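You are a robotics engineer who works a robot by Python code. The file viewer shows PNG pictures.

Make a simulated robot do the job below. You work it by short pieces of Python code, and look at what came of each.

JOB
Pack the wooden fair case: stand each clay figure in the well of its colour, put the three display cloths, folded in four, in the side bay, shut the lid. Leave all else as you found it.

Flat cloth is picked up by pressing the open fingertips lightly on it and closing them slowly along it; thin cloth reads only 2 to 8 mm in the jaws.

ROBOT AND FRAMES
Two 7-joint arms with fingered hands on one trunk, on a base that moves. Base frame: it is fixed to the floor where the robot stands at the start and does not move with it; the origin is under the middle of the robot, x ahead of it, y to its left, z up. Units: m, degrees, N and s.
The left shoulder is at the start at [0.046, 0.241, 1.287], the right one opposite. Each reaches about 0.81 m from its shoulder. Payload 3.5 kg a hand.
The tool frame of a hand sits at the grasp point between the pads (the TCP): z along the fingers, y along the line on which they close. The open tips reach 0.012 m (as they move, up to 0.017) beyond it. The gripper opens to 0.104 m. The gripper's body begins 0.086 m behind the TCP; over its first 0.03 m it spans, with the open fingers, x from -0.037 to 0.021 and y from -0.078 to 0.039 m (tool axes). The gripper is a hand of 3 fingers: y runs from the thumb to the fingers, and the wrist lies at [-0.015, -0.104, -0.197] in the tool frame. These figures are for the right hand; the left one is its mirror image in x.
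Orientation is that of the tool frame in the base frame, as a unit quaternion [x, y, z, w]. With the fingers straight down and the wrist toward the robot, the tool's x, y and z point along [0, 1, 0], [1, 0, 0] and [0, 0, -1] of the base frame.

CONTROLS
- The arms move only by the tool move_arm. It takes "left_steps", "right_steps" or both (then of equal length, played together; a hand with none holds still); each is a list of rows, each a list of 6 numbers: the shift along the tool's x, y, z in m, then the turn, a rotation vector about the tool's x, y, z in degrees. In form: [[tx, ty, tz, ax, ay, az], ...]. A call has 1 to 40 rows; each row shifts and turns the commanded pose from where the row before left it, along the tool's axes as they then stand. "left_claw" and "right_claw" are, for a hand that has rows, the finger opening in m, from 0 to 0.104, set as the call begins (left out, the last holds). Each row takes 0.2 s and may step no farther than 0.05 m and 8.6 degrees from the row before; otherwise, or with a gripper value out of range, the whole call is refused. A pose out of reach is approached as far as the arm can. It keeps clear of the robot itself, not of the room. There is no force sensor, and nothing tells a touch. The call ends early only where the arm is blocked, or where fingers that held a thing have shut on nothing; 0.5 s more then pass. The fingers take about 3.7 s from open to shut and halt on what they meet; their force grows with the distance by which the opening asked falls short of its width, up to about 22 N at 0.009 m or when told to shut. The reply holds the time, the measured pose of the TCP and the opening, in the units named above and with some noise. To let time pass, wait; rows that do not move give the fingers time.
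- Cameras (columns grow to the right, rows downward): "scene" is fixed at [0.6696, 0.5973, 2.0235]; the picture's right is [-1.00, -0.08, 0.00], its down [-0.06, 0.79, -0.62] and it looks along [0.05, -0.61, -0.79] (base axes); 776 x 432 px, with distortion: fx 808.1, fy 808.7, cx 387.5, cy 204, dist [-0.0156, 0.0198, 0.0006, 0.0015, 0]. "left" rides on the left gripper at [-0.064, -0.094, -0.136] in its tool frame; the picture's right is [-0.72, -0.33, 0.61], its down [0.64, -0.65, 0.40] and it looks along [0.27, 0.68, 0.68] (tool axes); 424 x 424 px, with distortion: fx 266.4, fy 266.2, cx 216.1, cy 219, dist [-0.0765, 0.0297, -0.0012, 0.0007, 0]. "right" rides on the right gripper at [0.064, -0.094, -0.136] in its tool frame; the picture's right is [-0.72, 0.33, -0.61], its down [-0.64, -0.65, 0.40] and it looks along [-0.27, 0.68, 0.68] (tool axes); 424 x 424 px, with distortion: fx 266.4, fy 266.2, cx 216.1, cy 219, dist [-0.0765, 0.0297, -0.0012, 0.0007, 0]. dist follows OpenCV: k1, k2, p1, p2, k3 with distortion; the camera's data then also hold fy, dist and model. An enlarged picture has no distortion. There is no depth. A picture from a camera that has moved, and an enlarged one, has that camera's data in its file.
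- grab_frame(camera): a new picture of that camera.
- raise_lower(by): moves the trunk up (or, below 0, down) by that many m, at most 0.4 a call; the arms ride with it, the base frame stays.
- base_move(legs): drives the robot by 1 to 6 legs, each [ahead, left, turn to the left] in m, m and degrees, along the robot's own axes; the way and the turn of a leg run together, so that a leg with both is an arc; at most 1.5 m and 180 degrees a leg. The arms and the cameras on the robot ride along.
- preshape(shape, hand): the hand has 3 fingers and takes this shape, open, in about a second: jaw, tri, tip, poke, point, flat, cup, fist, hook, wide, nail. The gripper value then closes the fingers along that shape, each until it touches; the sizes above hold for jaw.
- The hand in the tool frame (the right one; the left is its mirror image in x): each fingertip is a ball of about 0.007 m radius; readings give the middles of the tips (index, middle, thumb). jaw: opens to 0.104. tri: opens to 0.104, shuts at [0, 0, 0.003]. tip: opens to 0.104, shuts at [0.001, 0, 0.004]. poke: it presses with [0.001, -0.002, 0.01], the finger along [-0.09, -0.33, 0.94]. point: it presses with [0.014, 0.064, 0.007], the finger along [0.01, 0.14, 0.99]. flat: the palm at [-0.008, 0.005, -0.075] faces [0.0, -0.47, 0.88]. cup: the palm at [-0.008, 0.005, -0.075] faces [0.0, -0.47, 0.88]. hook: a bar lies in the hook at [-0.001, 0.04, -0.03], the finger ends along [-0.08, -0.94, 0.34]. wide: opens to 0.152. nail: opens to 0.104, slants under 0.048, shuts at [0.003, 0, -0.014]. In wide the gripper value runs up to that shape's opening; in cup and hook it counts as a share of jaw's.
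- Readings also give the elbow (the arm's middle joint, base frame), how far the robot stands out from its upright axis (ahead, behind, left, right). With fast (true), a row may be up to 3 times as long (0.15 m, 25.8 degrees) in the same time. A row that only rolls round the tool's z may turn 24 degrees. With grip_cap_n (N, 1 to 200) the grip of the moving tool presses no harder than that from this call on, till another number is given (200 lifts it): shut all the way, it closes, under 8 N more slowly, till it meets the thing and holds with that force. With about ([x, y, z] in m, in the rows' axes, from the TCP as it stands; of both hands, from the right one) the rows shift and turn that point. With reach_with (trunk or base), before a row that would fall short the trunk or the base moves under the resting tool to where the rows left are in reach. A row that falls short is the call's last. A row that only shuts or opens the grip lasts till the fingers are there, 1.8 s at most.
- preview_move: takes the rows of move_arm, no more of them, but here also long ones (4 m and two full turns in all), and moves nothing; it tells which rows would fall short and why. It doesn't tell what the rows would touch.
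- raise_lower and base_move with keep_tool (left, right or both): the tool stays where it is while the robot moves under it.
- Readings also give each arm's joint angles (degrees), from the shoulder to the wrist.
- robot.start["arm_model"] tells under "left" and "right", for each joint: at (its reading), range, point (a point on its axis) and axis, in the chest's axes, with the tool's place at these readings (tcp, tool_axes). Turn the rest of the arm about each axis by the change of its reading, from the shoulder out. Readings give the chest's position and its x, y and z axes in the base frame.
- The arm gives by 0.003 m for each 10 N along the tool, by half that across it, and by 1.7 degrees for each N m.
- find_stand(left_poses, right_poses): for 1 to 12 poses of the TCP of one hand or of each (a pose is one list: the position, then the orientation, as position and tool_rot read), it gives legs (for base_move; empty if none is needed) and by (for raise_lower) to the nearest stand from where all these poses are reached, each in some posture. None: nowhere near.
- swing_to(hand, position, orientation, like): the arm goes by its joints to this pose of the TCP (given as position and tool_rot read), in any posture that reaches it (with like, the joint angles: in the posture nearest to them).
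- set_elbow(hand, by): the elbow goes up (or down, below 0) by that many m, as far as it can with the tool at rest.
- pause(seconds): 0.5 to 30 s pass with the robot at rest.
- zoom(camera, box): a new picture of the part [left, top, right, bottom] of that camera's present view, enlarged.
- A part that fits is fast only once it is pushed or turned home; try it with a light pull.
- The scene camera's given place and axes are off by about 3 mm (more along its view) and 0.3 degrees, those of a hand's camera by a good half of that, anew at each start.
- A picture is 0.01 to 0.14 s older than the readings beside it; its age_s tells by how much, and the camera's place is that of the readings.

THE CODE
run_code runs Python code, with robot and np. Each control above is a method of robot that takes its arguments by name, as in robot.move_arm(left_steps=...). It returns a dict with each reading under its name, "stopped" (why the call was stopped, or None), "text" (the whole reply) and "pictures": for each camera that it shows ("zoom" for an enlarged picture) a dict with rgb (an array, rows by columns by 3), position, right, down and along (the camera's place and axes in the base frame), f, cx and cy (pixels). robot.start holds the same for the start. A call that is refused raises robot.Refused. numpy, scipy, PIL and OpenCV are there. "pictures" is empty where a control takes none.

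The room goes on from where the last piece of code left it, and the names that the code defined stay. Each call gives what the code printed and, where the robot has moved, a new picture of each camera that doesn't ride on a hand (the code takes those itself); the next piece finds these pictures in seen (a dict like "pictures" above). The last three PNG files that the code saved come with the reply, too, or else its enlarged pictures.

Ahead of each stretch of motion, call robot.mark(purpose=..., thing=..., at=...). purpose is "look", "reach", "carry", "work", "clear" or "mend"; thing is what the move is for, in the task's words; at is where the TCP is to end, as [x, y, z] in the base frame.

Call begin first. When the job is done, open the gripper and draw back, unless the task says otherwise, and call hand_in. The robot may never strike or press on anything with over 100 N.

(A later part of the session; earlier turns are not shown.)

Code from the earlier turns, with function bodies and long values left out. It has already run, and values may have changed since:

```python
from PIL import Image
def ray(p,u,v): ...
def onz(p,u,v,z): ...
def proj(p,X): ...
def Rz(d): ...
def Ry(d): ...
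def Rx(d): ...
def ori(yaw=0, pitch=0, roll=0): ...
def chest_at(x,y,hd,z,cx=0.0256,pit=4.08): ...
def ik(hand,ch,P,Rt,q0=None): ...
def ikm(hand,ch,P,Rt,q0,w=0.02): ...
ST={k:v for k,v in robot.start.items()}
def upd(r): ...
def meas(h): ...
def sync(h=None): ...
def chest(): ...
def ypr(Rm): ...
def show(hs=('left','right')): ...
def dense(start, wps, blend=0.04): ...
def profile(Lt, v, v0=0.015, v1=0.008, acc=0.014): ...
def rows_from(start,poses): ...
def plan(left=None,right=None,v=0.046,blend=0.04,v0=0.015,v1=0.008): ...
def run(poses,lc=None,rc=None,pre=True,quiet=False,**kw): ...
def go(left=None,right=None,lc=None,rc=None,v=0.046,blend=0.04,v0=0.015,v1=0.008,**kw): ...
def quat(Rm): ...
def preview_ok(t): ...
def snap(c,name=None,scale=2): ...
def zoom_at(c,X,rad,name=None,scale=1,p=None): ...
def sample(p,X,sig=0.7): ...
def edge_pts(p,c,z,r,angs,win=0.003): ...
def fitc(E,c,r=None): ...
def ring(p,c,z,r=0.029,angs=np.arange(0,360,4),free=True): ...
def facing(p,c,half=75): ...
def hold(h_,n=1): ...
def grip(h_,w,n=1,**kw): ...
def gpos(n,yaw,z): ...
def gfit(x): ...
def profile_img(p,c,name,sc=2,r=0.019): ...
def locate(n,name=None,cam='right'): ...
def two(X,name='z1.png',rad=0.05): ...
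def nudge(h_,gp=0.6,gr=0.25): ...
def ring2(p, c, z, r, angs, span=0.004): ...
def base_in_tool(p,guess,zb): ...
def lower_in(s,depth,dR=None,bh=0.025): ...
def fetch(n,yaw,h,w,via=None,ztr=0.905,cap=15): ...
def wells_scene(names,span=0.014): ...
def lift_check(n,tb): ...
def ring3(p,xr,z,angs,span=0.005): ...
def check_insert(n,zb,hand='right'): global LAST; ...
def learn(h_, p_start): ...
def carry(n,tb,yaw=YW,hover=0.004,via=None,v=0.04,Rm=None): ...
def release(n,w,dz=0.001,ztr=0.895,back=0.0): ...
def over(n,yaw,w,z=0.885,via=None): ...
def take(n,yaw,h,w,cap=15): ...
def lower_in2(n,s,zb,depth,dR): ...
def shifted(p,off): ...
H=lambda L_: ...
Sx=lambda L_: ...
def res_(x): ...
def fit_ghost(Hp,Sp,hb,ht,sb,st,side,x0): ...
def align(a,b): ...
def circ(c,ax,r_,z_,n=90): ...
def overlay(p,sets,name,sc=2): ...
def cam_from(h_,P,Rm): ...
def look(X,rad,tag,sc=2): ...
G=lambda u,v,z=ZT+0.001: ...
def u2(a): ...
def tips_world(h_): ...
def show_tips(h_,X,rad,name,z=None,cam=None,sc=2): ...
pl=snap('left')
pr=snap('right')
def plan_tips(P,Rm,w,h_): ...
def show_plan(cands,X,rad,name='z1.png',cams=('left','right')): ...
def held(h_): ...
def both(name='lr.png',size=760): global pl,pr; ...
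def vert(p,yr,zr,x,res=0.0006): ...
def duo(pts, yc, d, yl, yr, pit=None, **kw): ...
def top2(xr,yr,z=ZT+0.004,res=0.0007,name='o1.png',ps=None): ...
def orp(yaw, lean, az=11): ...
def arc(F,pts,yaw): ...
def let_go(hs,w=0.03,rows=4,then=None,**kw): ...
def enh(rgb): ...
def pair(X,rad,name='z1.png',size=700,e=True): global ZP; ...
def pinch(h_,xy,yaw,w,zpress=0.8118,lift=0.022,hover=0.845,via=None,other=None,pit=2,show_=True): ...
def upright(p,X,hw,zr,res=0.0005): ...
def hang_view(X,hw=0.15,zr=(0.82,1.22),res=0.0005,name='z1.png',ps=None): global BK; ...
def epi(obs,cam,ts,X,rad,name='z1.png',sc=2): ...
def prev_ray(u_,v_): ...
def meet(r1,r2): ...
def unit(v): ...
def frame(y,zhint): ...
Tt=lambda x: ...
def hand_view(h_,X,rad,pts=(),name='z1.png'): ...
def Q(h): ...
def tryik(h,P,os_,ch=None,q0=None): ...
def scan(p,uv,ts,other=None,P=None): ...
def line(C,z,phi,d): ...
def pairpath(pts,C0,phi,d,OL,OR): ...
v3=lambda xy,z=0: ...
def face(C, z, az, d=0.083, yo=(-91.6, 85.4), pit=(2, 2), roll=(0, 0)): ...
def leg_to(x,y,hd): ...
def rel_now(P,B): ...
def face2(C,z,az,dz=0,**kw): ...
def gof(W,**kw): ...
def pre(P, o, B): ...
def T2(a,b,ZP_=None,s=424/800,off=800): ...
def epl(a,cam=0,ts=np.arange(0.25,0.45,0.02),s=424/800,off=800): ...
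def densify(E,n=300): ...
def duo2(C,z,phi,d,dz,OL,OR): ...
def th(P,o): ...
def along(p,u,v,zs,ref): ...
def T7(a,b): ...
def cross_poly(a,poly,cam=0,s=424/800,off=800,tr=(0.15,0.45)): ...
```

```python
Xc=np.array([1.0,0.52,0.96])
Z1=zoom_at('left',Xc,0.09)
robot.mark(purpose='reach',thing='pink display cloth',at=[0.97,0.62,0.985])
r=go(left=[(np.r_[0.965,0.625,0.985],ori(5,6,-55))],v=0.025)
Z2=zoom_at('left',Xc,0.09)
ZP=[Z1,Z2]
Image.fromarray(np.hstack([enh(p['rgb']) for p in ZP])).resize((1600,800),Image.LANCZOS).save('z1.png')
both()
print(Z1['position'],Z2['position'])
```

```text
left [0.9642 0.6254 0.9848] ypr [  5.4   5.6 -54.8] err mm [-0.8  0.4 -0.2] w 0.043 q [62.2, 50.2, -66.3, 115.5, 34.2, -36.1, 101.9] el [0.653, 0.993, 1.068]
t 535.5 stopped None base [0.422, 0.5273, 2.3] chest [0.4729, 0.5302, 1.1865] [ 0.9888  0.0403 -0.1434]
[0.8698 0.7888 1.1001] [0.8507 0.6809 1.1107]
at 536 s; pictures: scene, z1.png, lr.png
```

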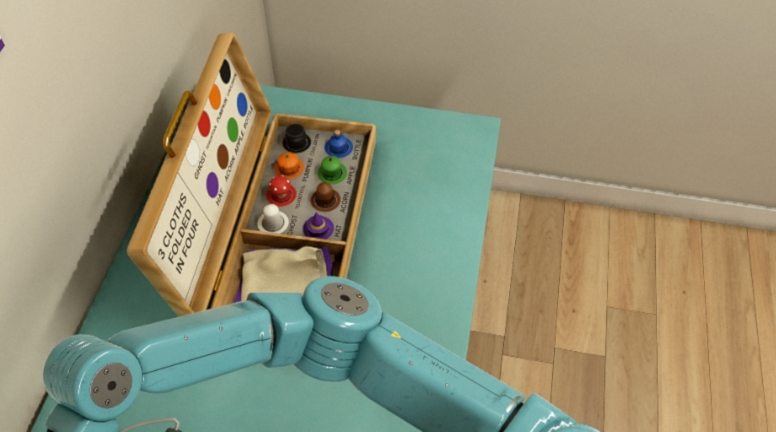

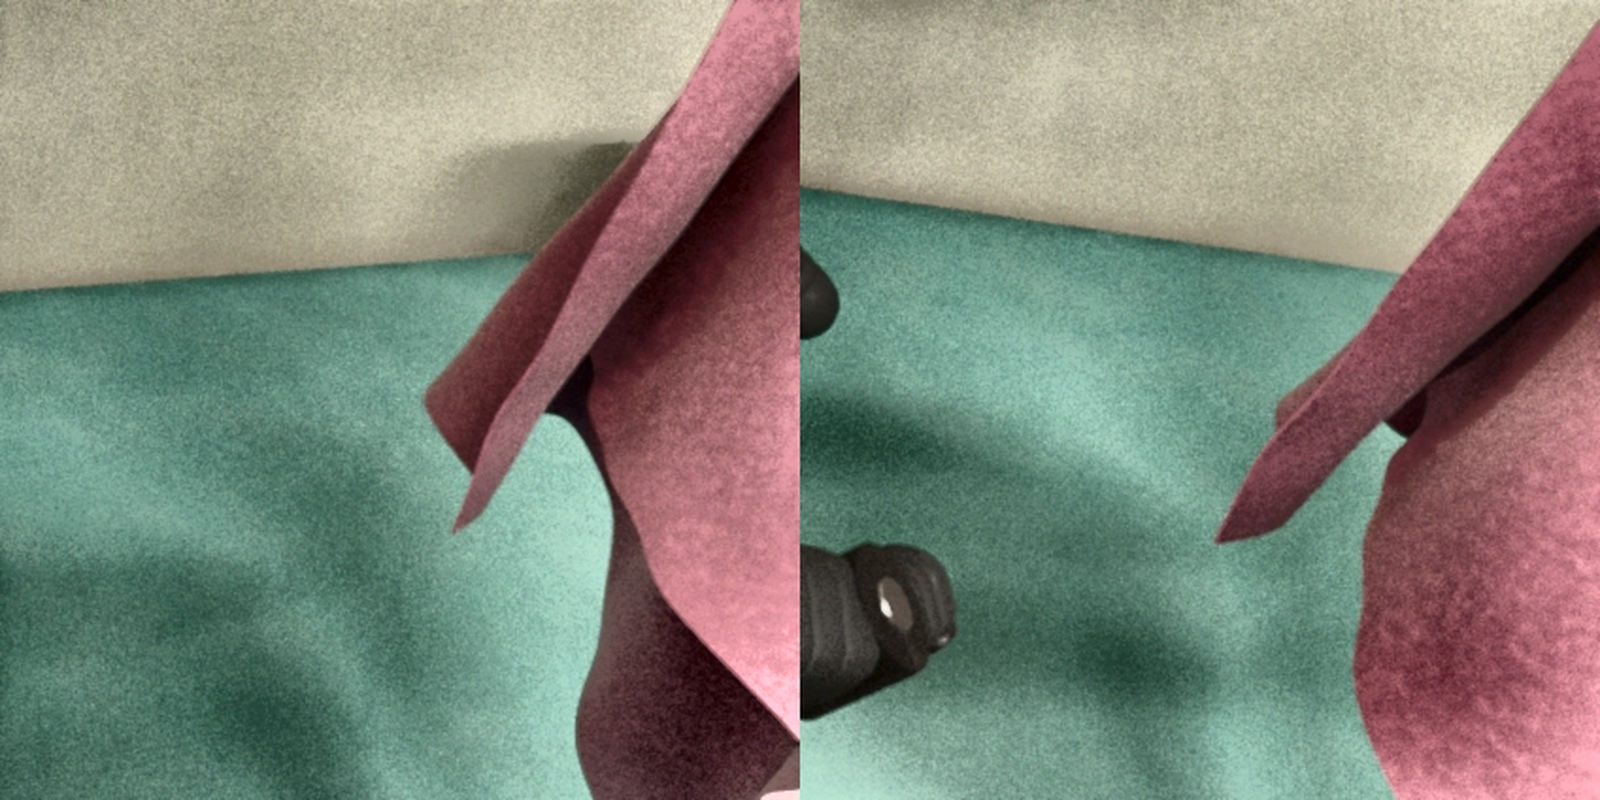

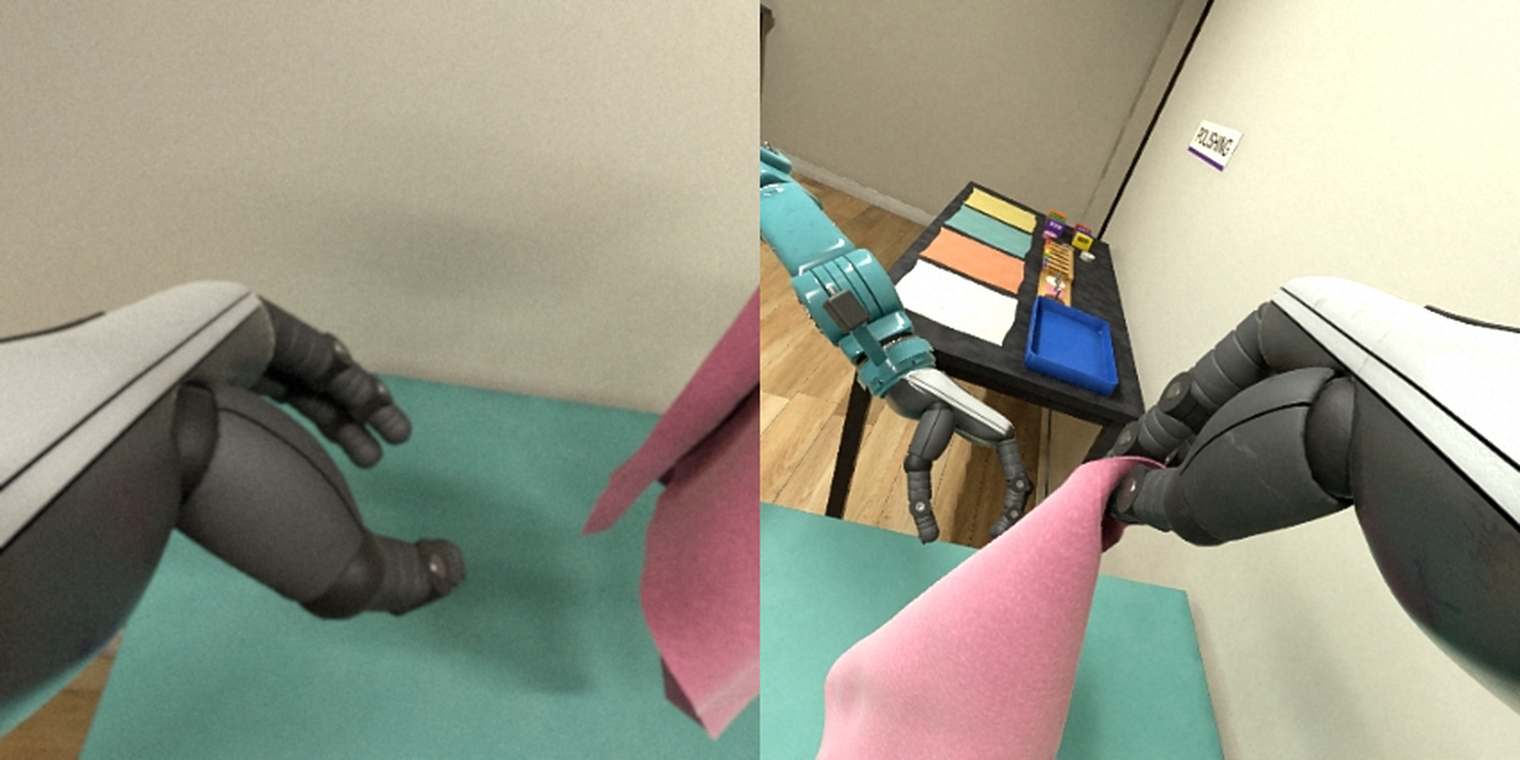

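```python
K=T2((454,532),(1216,543)); print('corner',K,'dist to holder',np.linalg.norm(K[0]-meas('right')[0]))
print('far',T2((424,402),(1275,420)))
Eup=[(1216,543),(1245,487),(1278,428),(1330,372),(1400,278),(1500,152),(1598,28)]
for a in [(470,485),(490,425),(520,378),(560,315),(620,205),(680,100)]: print('U',a,cross_poly(a,Eup))
Elo=[(1216,543),(1250,537),(1283,524),(1330,475),(1390,420),(1430,380),(1520,300),(1598,228)]
for a in [(476,518),(500,480),(545,412),(590,352),(650,270),(720,175)]: print('L',a,cross_poly(a,Elo))
print(ZP[1]['position'])
```

```text
corner (array([0.9734, 0.5171, 0.9403]), [0.0009, 0.0009]) dist to holder 0.27431933945677245
far (array([1.0129, 0.4754, 0.9407]), [0.0022, 0.0022])
U (470, 485) [([0.9779, 0.5132, 0.9509], [1242.0, 493.0])]
U (490, 425) [([0.9819, 0.5102, 0.9645], [1272.0, 439.0])]
U (520, 378) [([0.9812, 0.5103, 0.9777], [1304.0, 400.0])]
U (560, 315) [([0.9807, 0.5096, 0.9942], [1348.0, 347.0]), ([0.981, 0.5088, 0.9939], [1349.0, 347.0])]
U (620, 205) [([0.9824, 0.5065, 1.0191], [1423.0, 248.0])]
U (680, 100) [([0.9835, 0.5037, 1.0412], [1500.0, 152.0])]
L (476, 518) [([0.9793, 0.4959, 0.9353], [1269.0, 530.0])]
L (500, 480) [([0.9818, 0.4883, 0.9433], [1306.0, 500.0])]
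L (545, 412) [([0.9827, 0.483, 0.962], [1363.0, 445.0])]
L (590, 352) [([0.9811, 0.4823, 0.98], [1413.0, 396.0])]
L (650, 270) [([0.9802, 0.4788, 1.0017], [1488.0, 327.0]), ([0.9807, 0.4774, 1.0013], [1490.0, 327.0])]
L (720, 175) [([0.9797, 0.4738, 1.0249], [1580.0, 244.0])]
[0.8507 0.6809 1.1107]
at 536 s; pictures: none, as the robot has not moved
```

```python
Eb=[(1598,265),(1520,340),(1440,425),(1392,455),(1380,500),(1364,545),(1360,620),(1354,675),(1365,745),(1393,798)]
for a in [(592,385),(605,460),(630,530),(660,592),(720,660),(798,740)]: print('body',a,cross_poly(a,Eb,tr=(0.2,0.5)))
pair_=[zoom_at('left',np.array([0.97,0.49,0.94]),0.06)]
Image.fromarray(enh(pair_[0]['rgb'])).resize((900,900),Image.LANCZOS).save('z2.png')
```

```text
body (592, 385) [([0.9811, 0.4699, 0.9685], [1428.0, 432.0]), ([0.9814, 0.469, 0.9681], [1429.0, 432.0])]
body (605, 460) [([0.9592, 0.5018, 0.9689], [1376.0, 510.0])]
body (630, 530) [([0.9434, 0.515, 0.9652], [1361.0, 590.0])]
body (660, 592) [([0.9295, 0.5253, 0.963], [1355.0, 666.0])]
body (720, 660) [([0.9124, 0.5343, 0.9635], [1375.0, 764.0])]
body (798, 740) []
at 536 s; pictures: z2.png
```

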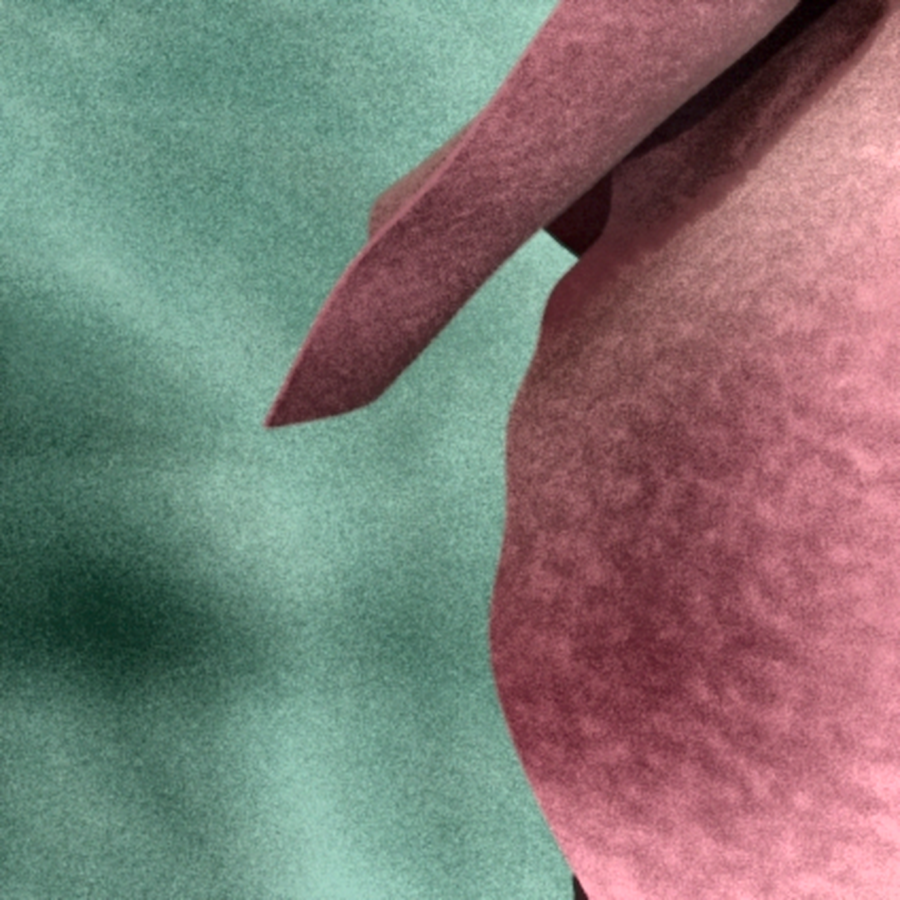

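```python
OH=ori(7,1,-63); PH=np.array([0.9805,0.4965,0.96])
tryik('left',PH,[OH])
robot.mark(purpose='reach',thing='pink display cloth',at=PH.tolist())
r=go(left=[(PH-0.07*OH[:,2],OH),(PH-0.045*OH[:,2],OH)],v=0.022,lc=0.032,blend=0.02)
z=zoom_at('left',K[0],0.05)
print('corner expected at',proj(z,K[0])[0]*900/424,'ray miss',)
Image.fromarray(enh(z['rgb'])).resize((900,900),Image.LANCZOS).save('z2.png'); Z3=z
```

```text
l [0.98  0.496 0.96 ] [  7.   1. -63.] [ 57.  27. -65. 102.  23. -35. 107.] e 0.0 m 42 el [0.7  0.89 1.01]
left [0.9747 0.5361 0.9804] ypr [  7.1   1.2 -62.8] err mm [-0.1 -0.1 -0. ] w 0.0331 q [59.0, 35.0, -65.1, 107.4, 27.8, -35.3, 106.6] el [0.687, 0.931, 1.0281]
t 537.5 stopped None base [0.422, 0.5273, 2.3] chest [0.4728, 0.5302, 1.1873] [ 0.9889  0.0403 -0.1429]
corner expected at [452.2752 443.2166] ray miss
at 538 s; pictures: scene, z2.png
```

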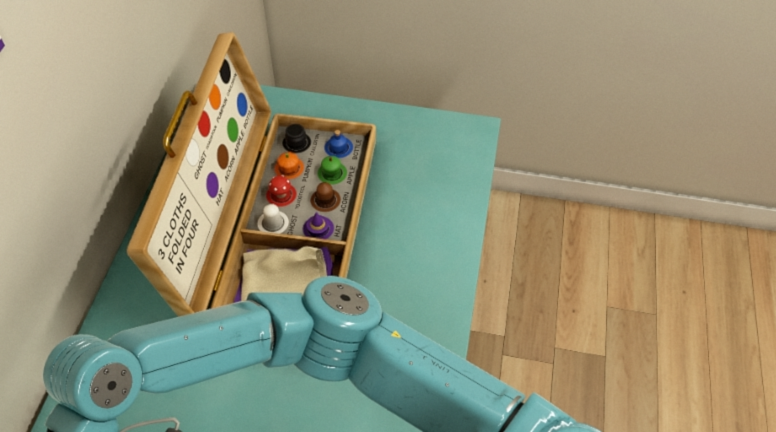

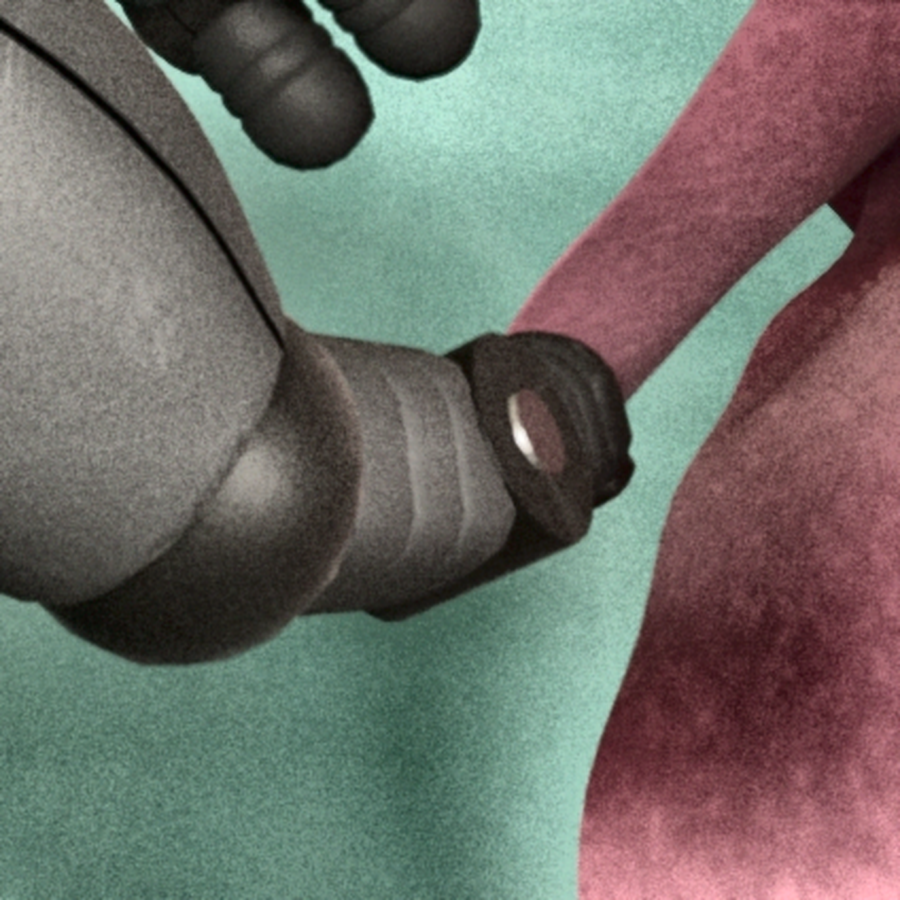

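```python
for X in ([0.9819,0.5102,0.9645],[0.9807,0.5096,0.9942],[0.9824,0.5065,1.0191]): print(proj(Z3,np.array(X))[0]*900/424)
r=go(left=[(PH,OH)],v=0.012,v0=0.008,v1=0.005)
z=zoom_at('left',PH,0.05)
Image.fromarray(enh(z['rgb'])).resize((900,900),Image.LANCZOS).save('z2.png')
```

```text
[570.3748 255.9751]
[698.3265  84.5883]
[836.0067 -99.9891]
left [0.9804 0.4967 0.9598] ypr [  7.    1.4 -62.8] err mm [-0.1  0.2 -0.2] w 0.0331 q [56.6, 27.0, -65.0, 101.6, 22.3, -36.0, 106.8] el [0.696, 0.894, 1.007]
t 539.4 stopped None base [0.422, 0.5273, 2.3] chest [0.4727, 0.5302, 1.1873] [ 0.9889  0.0403 -0.1428]
at 540 s; pictures: scene, z2.png
```

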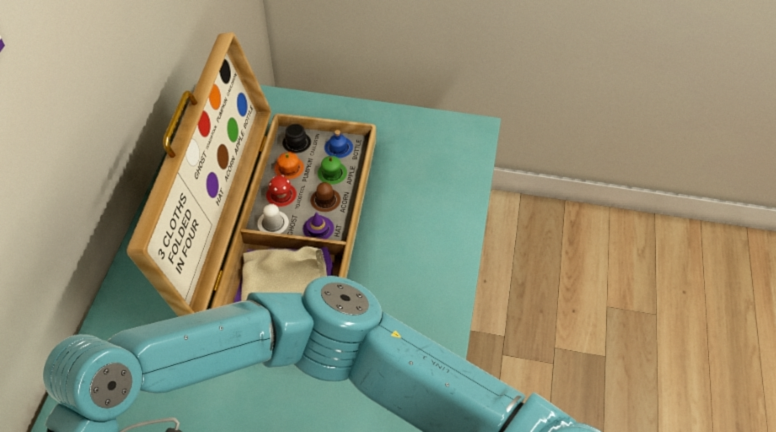

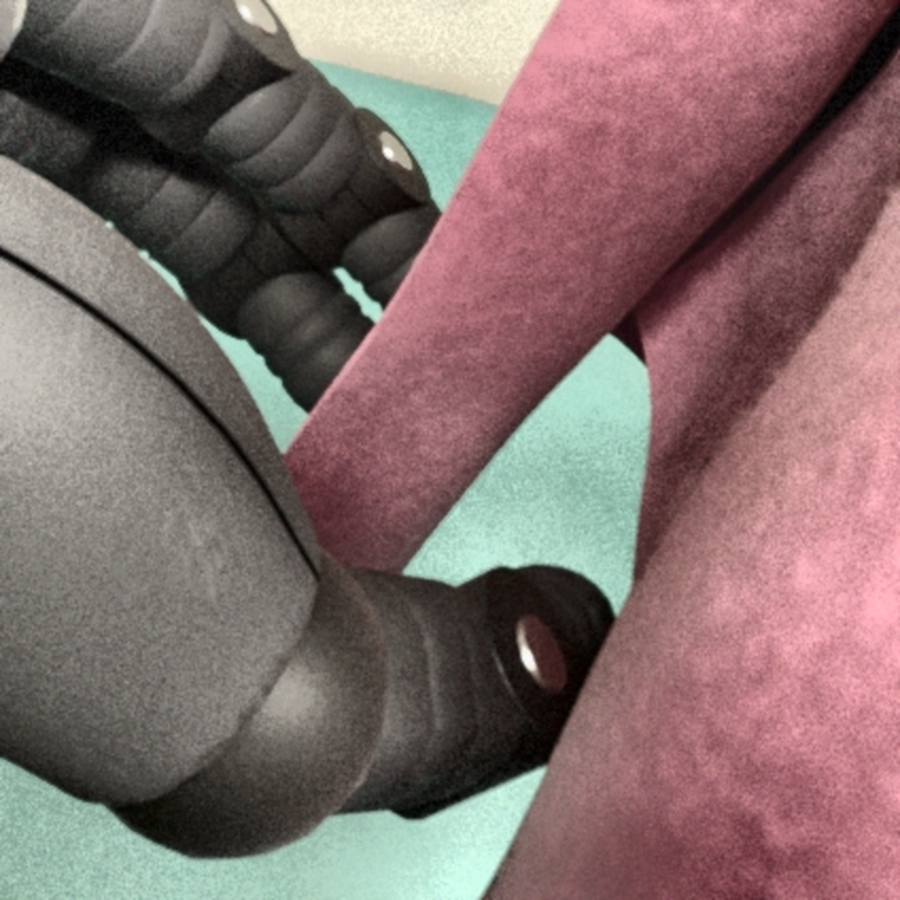

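```python
grip('left',0.0,grip_cap_n=22,quiet=True)
if ST['left_gripper_width']>0.012: grip('left',0.0,quiet=True)
print(held('left'),held('right'))
for x,z in ((0.98,1.11),(0.88,0.99),(0.76,0.885),(0.85,0.91),(0.95,0.83)):
    tryik('right',[x,0.385,z],[(90,30,0),(85,35,-10)])
    tryik('left',[x,0.625,z],[(-15,5,-10),(-25,-10,-10)])
z=zoom_at('left',PH,0.05)
Image.fromarray(enh(z['rgb'])).resize((700,700),Image.LANCZOS).save('z2.png')
```

```text
7.6 4.1
r [0.98  0.385 1.11 ] (90, 30, 0) [ 82.  42. -50.  72. 127. -79. -60.] e 0.0 m 36 el [0.74 0.12 1.13]
r [0.98  0.385 1.11 ] (85, 35, -10) [ 74.  48. -45.  84. 127. -67. -65.] e 0.0 m 37 el [0.72 0.09 1.11]
l [0.98  0.625 1.11 ] (-15, 5, -10) [ 94.  32. -63. 101.  64. -80.  51.] e 0.0 m 35 el [0.75 0.92 1.18]
l [0.98  0.625 1.11 ] (-25, -10, -10) [ 96.  23. -60.  80.  78. -90.  29.] e 0.0 m 25 el [0.77 0.88 1.19]
r [0.88  0.385 0.99 ] (90, 30, 0) [ 59.  59. -53. 102. 131. -59. -67.] e 0.0 m 33 el [0.66 0.05 1.09]
r [0.88  0.385 0.99 ] (85, 35, -10) [ 49.  64. -46. 109. 132. -48. -77.] e 0.0 m 32 el [0.63 0.03 1.08]
l [0.88  0.625 0.99 ] (-15, 5, -10) [ 82.  44. -74. 129.  48. -76.  71.] e 0.0 m 15 el [0.7  0.97 1.12]
l [0.88  0.625 0.99 ] (-25, -10, -10) [ 82.  38. -68. 114.  70. -80.  47.] e 0.0 m 30 el [0.72 0.95 1.13]
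r [0.76  0.385 0.885] (90, 30, 0) [ 43.  73. -66. 120. 137. -38. -89.] e 0.0 m 24 el [0.59 0.01 1.1 ]
r [0.76  0.385 0.885] (85, 35, -10) [  14.   73.  -40.  124.  139.  -32. -104.] e 0.0 m 20 el [0.55 0.01 1.08]
l [0.76  0.625 0.885] (-15, 5, -10) [ 34.  39. -57. 143.  18. -86.  60.] e 0.0177 m 1 el [0.6  0.95 0.97]
l [0.76  0.625 0.885] (-25, -10, -10) [ 73.  46. -86. 138.  47. -73.  68.] e 0.0 m 6 el [0.68 0.98 1.09]
r [0.85  0.385 0.91 ] (90, 30, 0) [ 48.  61. -55. 103. 131. -53. -78.] e 0.0 m 33 el [0.63 0.04 1.07]
r [0.85  0.385 0.91 ] (85, 35, -10) [ 34.  63. -44. 109. 132. -44. -90.] e 0.0 m 32 el [0.6  0.04 1.05]
l [0.85  0.625 0.91 ] (-15, 5, -10) [ 71.  46. -82. 133.  31. -71.  76.] e 0.0 m 11 el [0.68 0.97 1.08]
l [0.85  0.625 0.91 ] (-25, -10, -10) [ 77.  42. -78. 120.  60. -70.  53.] e 0.0 m 24 el [0.7  0.96 1.1 ]
r [0.95  0.385 0.83 ] (90, 30, 0) [ 53.  37. -52.  62. 125. -70. -93.] e 0.0 m 39 el [0.7  0.14 1.02]
r [0.95  0.385 0.83 ] (85, 35, -10) [  43.   40.  -43.   71.  126.  -61. -101.] e 0.0 m 38 el [0.67 0.12 0.99]
l [0.95  0.625 0.83 ] (-15, 5, -10) [ 70.  37. -87. 103.  32. -51.  68.] e 0.0 m 41 el [0.71 0.94 1.06]
l [0.95  0.625 0.83 ] (-25, -10, -10) [ 71.  30. -78.  88.  61. -59.  33.] e 0.0 m 53 el [0.72 0.91 1.06]
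at 543 s; pictures: scene, z2.png
```

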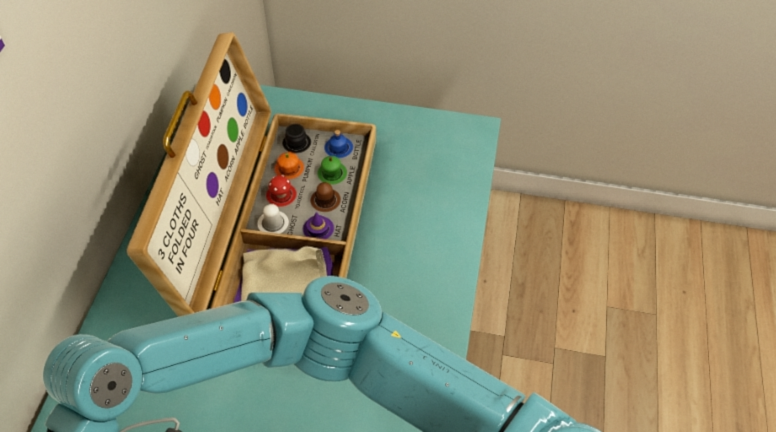

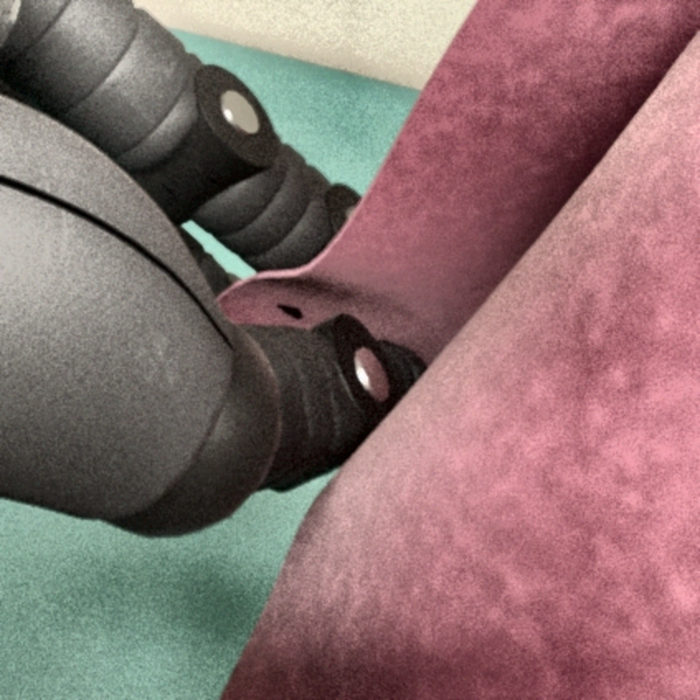

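```python
ORp=ori(88,38,-25); OLp=ori(-12,8,-15)
tryik('right',[0.97,0.385,1.125],[(88,38,-25),(88,38,-35),(95,40,-25)])
tryik('left',[1.0,0.625,1.125],[OLp])
robot.mark(purpose='work',thing='pink display cloth',at=[1.0,0.625,1.125])
Lw=[(np.r_[0.99,0.545,0.985],ori(3,3,-55)),(np.r_[1.0,0.605,1.06],ori(-6,6,-35)),(np.r_[1.0,0.622,1.125],OLp)]
Rw=[(np.r_[0.97,0.445,1.195],ori(75,25,8)),(np.r_[0.97,0.40,1.16],ori(83,33,-10)),(np.r_[0.975,0.384,1.125],ORp)]
ps=plan(left=Lw,right=Rw,v=0.022,v0=0.008,blend=0.04)
print([round(float(np.linalg.norm(a[0]-b[0])),3) for a,b in zip(ps['left'],ps['right'])])
r=run(ps)
robot.pause(seconds=1.0)
print(held('left'),held('right'))
both()
```

```text
r [0.97  0.385 1.125] (88, 38, -25) [ 68.  49. -38.  90. 127. -65. -77.] e 0.0 m 37 el [0.7  0.08 1.1 ]
r [0.97  0.385 1.125] (88, 38, -35) [ 64.  50. -34.  95. 125. -62. -85.] e 0.0 m 39 el [0.69 0.08 1.09]
r [0.97  0.385 1.125] (95, 40, -25) [ 69.  44. -36.  81. 130. -75. -84.] e 0.0 m 34 el [0.72 0.1  1.09]
l [1.    0.625 1.125] [-12.   8. -15.] [ 93.  32. -62.  99.  63. -77.  54.] e 0.0 m 38 el [0.75 0.92 1.17]
[0.248, 0.239, 0.232, 0.227, 0.221, 0.218, 0.219, 0.221, 0.224, 0.226, 0.227, 0.229, 0.232, 0.237, 0.239]
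left [0.9994 0.6213 1.1252] ypr [-11.7   7.8 -14.8] err mm [-0.6 -0.7  0.2] w 0.0 q [104.5, 35.1, -77.3, 98.7, 69.7, -67.6, 59.2] el [0.737, 0.932, 1.219]
right [0.9751 0.3838 1.1255] ypr [ 88.   38.1 -25.1] err mm [ 0.1 -0.2  0.5] w 0.0 q [70.1, 49.8, -40.9, 88.6, 129.0, -64.3, -79.1] el [0.706, 0.081, 1.105]
t 546.4 stopped None base [0.422, 0.5273, 2.3] chest [0.4728, 0.5302, 1.1874] [ 0.9889  0.0403 -0.1428]
5.4 4.4
at 547 s; pictures: scene, lr.png
```

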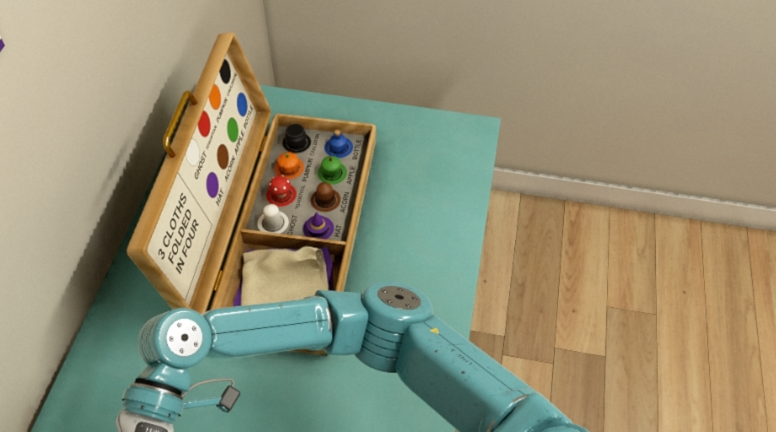

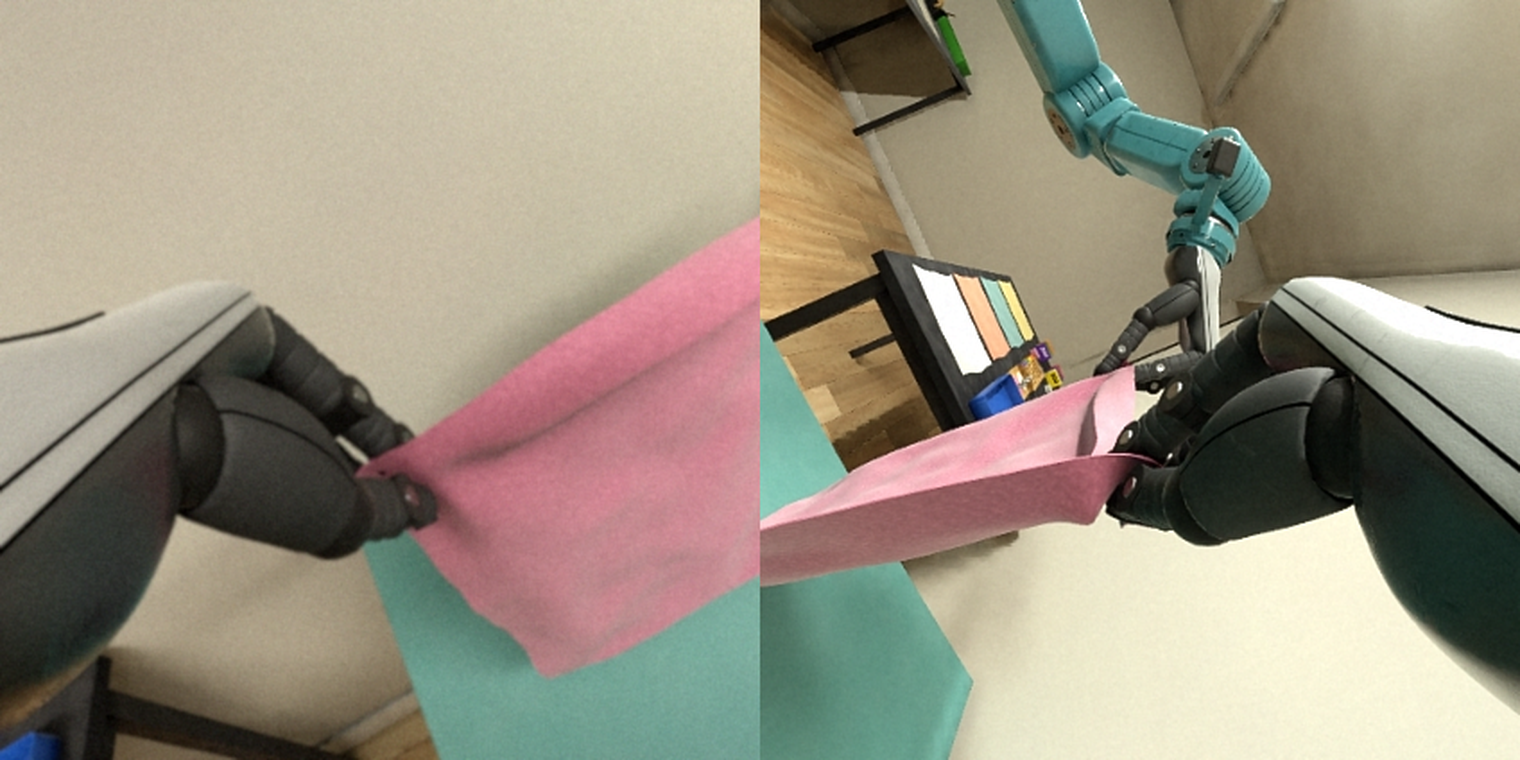

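```python
k=424/760
for z in (0.87,0.85,0.83): print(onz(pl,550*k,678*k,z).round(3), np.linalg.norm(onz(pl,550*k,678*k,z)-meas('left')[0]).round(3))
def campix(h_,P,o,X):
    sg=1 if h_=='right' else -1
    c=np.array([0.064*sg,-0.094,-0.136]); rt=np.array([-0.72,0.33*sg,-0.61*sg]); dn=np.array([-0.64*sg,-0.65,0.40]); al=np.array([-0.27*sg,0.68,0.68])
    v=o.T@(np.array(X)-P)-c
    return (np.array([216+266*(v@rt)/(v@al),219+266*(v@dn)/(v@al)])/k).round(0)
for o in [(-12,8,-15),(-30,0,-15),(-35,-5,-25),(-30,0,-30)]:
    print('L',o,campix('left',np.array([1.0,0.622,1.1]),ori(*o),[0.95,0.39,0.82]),campix('left',np.array([1.0,0.622,1.1]),ori(*o),[1.0,0.64,0.82]))
for o in [(88,38,-25),(88,10,-10),(88,15,0),(80,5,0)]:
    print('R',o,campix('right',np.array([0.975,0.384,1.1]),ori(*o),[0.95,0.39,0.82]),campix('right',np.array([0.975,0.384,1.1]),ori(*o),[1.0,0.64,0.82]))
for uv in [(760,517),(760,585),(900,482),(900,565),(1090,525)]:
    o,d=ray(pr,(uv[0]-760)*k,uv[1]*k); t=(0.384-o[1])/d[1]; print(uv,(o+t*d).round(3),(o+(0.36-o[1])/d[1]*d).round(3))
print(pr['position'])
```

```text
[0.993 0.63  0.87 ] 0.255
[0.999 0.631 0.85 ] 0.275
[1.005 0.631 0.83 ] 0.295
L (-12, 8, -15) [881. 534.] [545. 697.]
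L (-30, 0, -15) [724. 422.] [526. 652.]
L (-35, -5, -25) [622. 432.] [459. 653.]
L (-30, 0, -30) [640. 492.] [441. 693.]
R (88, 38, -25) [-387.  721.] [ 61. 490.]
R (88, 10, -10) [ 21. 581.] [244. 400.]
R (88, 15, 0) [ 56. 659.] [259. 452.]
R (80, 5, 0) [105. 594.] [272. 385.]
(760, 517) [0.931 0.384 1.003] [0.925 0.36  1.025]
(760, 585) [0.955 0.384 0.987] [0.945 0.36  1.011]
(900, 482) [0.939 0.384 1.053] [0.932 0.36  1.067]
(900, 565) [0.969 0.384 1.035] [0.957 0.36  1.052]
(1090, 525) [0.983 0.384 1.106] [0.969 0.36  1.111]
[0.8904 0.2291 1.1422]
at 547 s; pictures: none, as the robot has not moved
```

```python
ORq=ori(92,46,-45); OLq=ori(-33,-2,-25)
tryik('right',[0.985,0.382,1.095],[ORq]); tryik('left',[1.01,0.622,1.095],[OLq])
r=go(left=[(np.r_[1.01,0.622,1.097],OLq)],right=[(np.r_[0.985,0.383,1.097],ORq)],v=0.02)
robot.pause(seconds=0.7)
print(held('left'),held('right'))
both()
```

```text
r [0.985 0.382 1.095] [ 92.  46. -45.] [  60.   44.  -32.   82.  134.  -71. -111.] e 0.0 m 30 el [0.7  0.1  1.06]
l [1.01  0.622 1.095] [-33.  -2. -25.] [ 94.  27. -65.  71.  96. -73.  14.] e 0.0 m 42 el [0.76 0.9  1.18]
left [1.0094 0.6218 1.0974] ypr [-32.9  -1.8 -24.8] err mm [-0.6 -0.2  0.4] w 0.0 q [97.6, 28.5, -70.6, 71.0, 100.5, -69.4, 13.6] el [0.7559, 0.903, 1.191]
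right [0.9854 0.3826 1.0971] ypr [ 92.1  45.7 -45. ] err mm [ 0.4 -0.4  0.1] w 0.0 q [60.0, 44.4, -32.3, 82.4, 133.6, -70.5, -109.9] el [0.703, 0.099, 1.063]
t 549.7 stopped None base [0.422, 0.5273, 2.3] chest [0.4728, 0.5301, 1.1871] [ 0.9889  0.0403 -0.1429]
5.4 4.5
at 551 s; pictures: scene, lr.png
```

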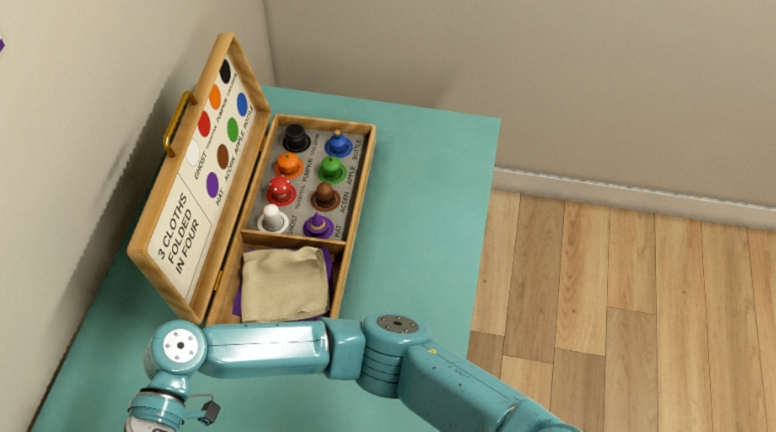

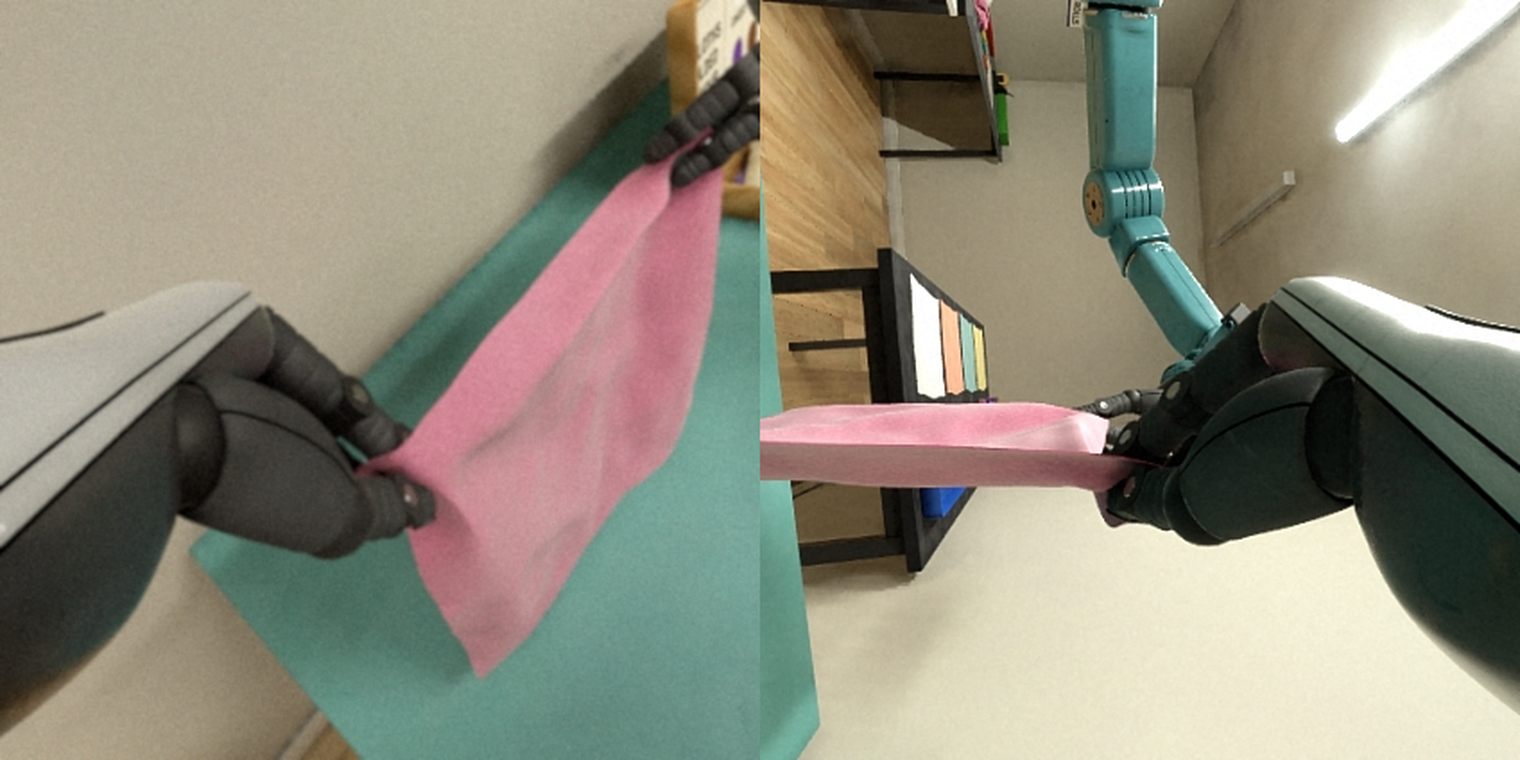

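```python
for uv in [(483,678),(560,590),(625,495),(672,450),(692,395)]:
    print(uv,[onz(pl,uv[0]*k,uv[1]*k,z).round(3).tolist() for z in (0.82,0.84)])
PL0=np.array([1.01,0.622]); PR0=np.array([0.985,0.383]); nn=u2(-6)
def pp(s,z,ol,orr,dd=0.0):
    e=u2(84)
    return (np.r_[PL0+s*nn+e*dd/2,z],ori(*ol)),(np.r_[PR0+s*nn-e*dd/2,z],ori(*orr))
W1=[pp(-0.02,1.06,(-33,-3,-24),(92,45,-44)),pp(-0.075,1.005,(-33,-6,-20),(92,43,-42)),pp(-0.145,0.945,(-33,-10,-17),(92,40,-38)),pp(-0.215,0.892,(-33,-14,-15),(92,38,-32))]
W2=[pp(-0.17,0.912,(-30,-8,-14),(90,36,-20)),pp(-0.11,0.90,(-24,-6,-12),(88,35,-8))]
ql,qr=Q('left'),Q('right')
for l,r_ in W1+W2:
    ql,e,m,el=ikm('left',chest(),l[0],l[1],ql); qr,e2,m2,el2=ikm('right',chest(),r_[0],r_[1],qr)
    print(l[0].round(3),ql.round(0),round(e,4),round(m),'|',r_[0].round(3),qr.round(0),round(e2,4),round(m2),el2.round(2))
```

```text
(483, 678) [[0.993, 0.642, 0.82], [0.991, 0.643, 0.84]]
(560, 590) [[0.972, 0.549, 0.82], [0.97, 0.555, 0.84]]
(625, 495) [[0.958, 0.442, 0.82], [0.957, 0.452, 0.84]]
(672, 450) [[0.937, 0.377, 0.82], [0.937, 0.391, 0.84]]
(692, 395) [[0.94, 0.306, 0.82], [0.939, 0.323, 0.84]]
[0.99  0.624 1.06 ] [ 94.  32. -72.  79.  98. -66.  16.] 0.0 49 | [0.965 0.385 1.06 ] [  53.   47.  -32.   88.  134.  -67. -112.] 0.0 30 [0.68 0.09 1.05]
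[0.935 0.63  1.005] [ 90.  39. -76.  96.  90. -63.  25.] 0.0 48 | [0.91  0.391 1.005] [  38.   53.  -30.  102.  134.  -58. -114.] 0.0 30 [0.63 0.06 1.03]
[0.866 0.637 0.945] [ 85.  45. -81. 112.  80. -61.  35.] 0.0 32 | [0.841 0.398 0.945] [  21.   60.  -29.  115.  134.  -47. -118.] 0.0 29 [0.57 0.04 1.03]
[0.796 0.644 0.892] [ 78.  49. -86. 125.  69. -62.  44.] 0.0 19 | [0.771 0.405 0.892] [   7.   65.  -30.  123.  133.  -38. -123.] 0.0 21 [0.53 0.03 1.04]
[0.841 0.64  0.912] [ 80.  48. -83. 121.  66. -60.  46.] 0.0 23 | [0.816 0.401 0.912] [ 24.  63. -36. 117. 129. -43. -99.] 0.0 27 [0.58 0.03 1.04]
[0.901 0.633 0.9  ] [ 80.  42. -83. 110.  61. -59.  49.] 0.0 34 | [0.876 0.394 0.9  ] [ 38.  54. -42.  99. 127. -53. -87.] 0.0 37 [0.62 0.06 1.03]
at 551 s; pictures: none, as the robot has not moved
```

```python
W1=[pp(-0.02,1.06,(-33,-3,-24),(92,45,-44),0.003),pp(-0.075,1.005,(-33,-6,-20),(92,43,-42),0.005),pp(-0.145,0.945,(-33,-10,-17),(92,40,-38),0.005),pp(-0.21,0.897,(-33,-13,-15),(92,38,-32),0.005)]
robot.mark(purpose='work',thing='pink display cloth',at=W1[-1][0][0].round(3).tolist())
r=gof(W1,v=0.018,v0=0.008,v1=0.008)
both()
top2((0.72,1.08),(0.30,0.72),ps=[pl],res=0.0005)
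```

```text
left [0.8012 0.646  0.8974] ypr [-32.9 -13.1 -15.1] err mm [-0.2 -0.4  0.4] w 0.0 q [79.7, 50.0, -86.0, 124.5, 69.8, -60.5, 43.6] el [0.679, 0.992, 1.118]
right [0.7758 0.4021 0.8973] ypr [ 92.3  38.  -31.8] err mm [-0.1 -0.4  0.3] w 0.0 q [8.2, 65.3, -30.0, 122.0, 134.3, -39.3, -122.1] el [0.538, 0.024, 1.046]
t 555.1 stopped None base [0.422, 0.5273, 2.3] chest [0.4727, 0.5302, 1.1874] [ 0.9889  0.0403 -0.1428]
held 5.0 5.4
at 555 s; pictures: scene, lr.png, o1.png
```

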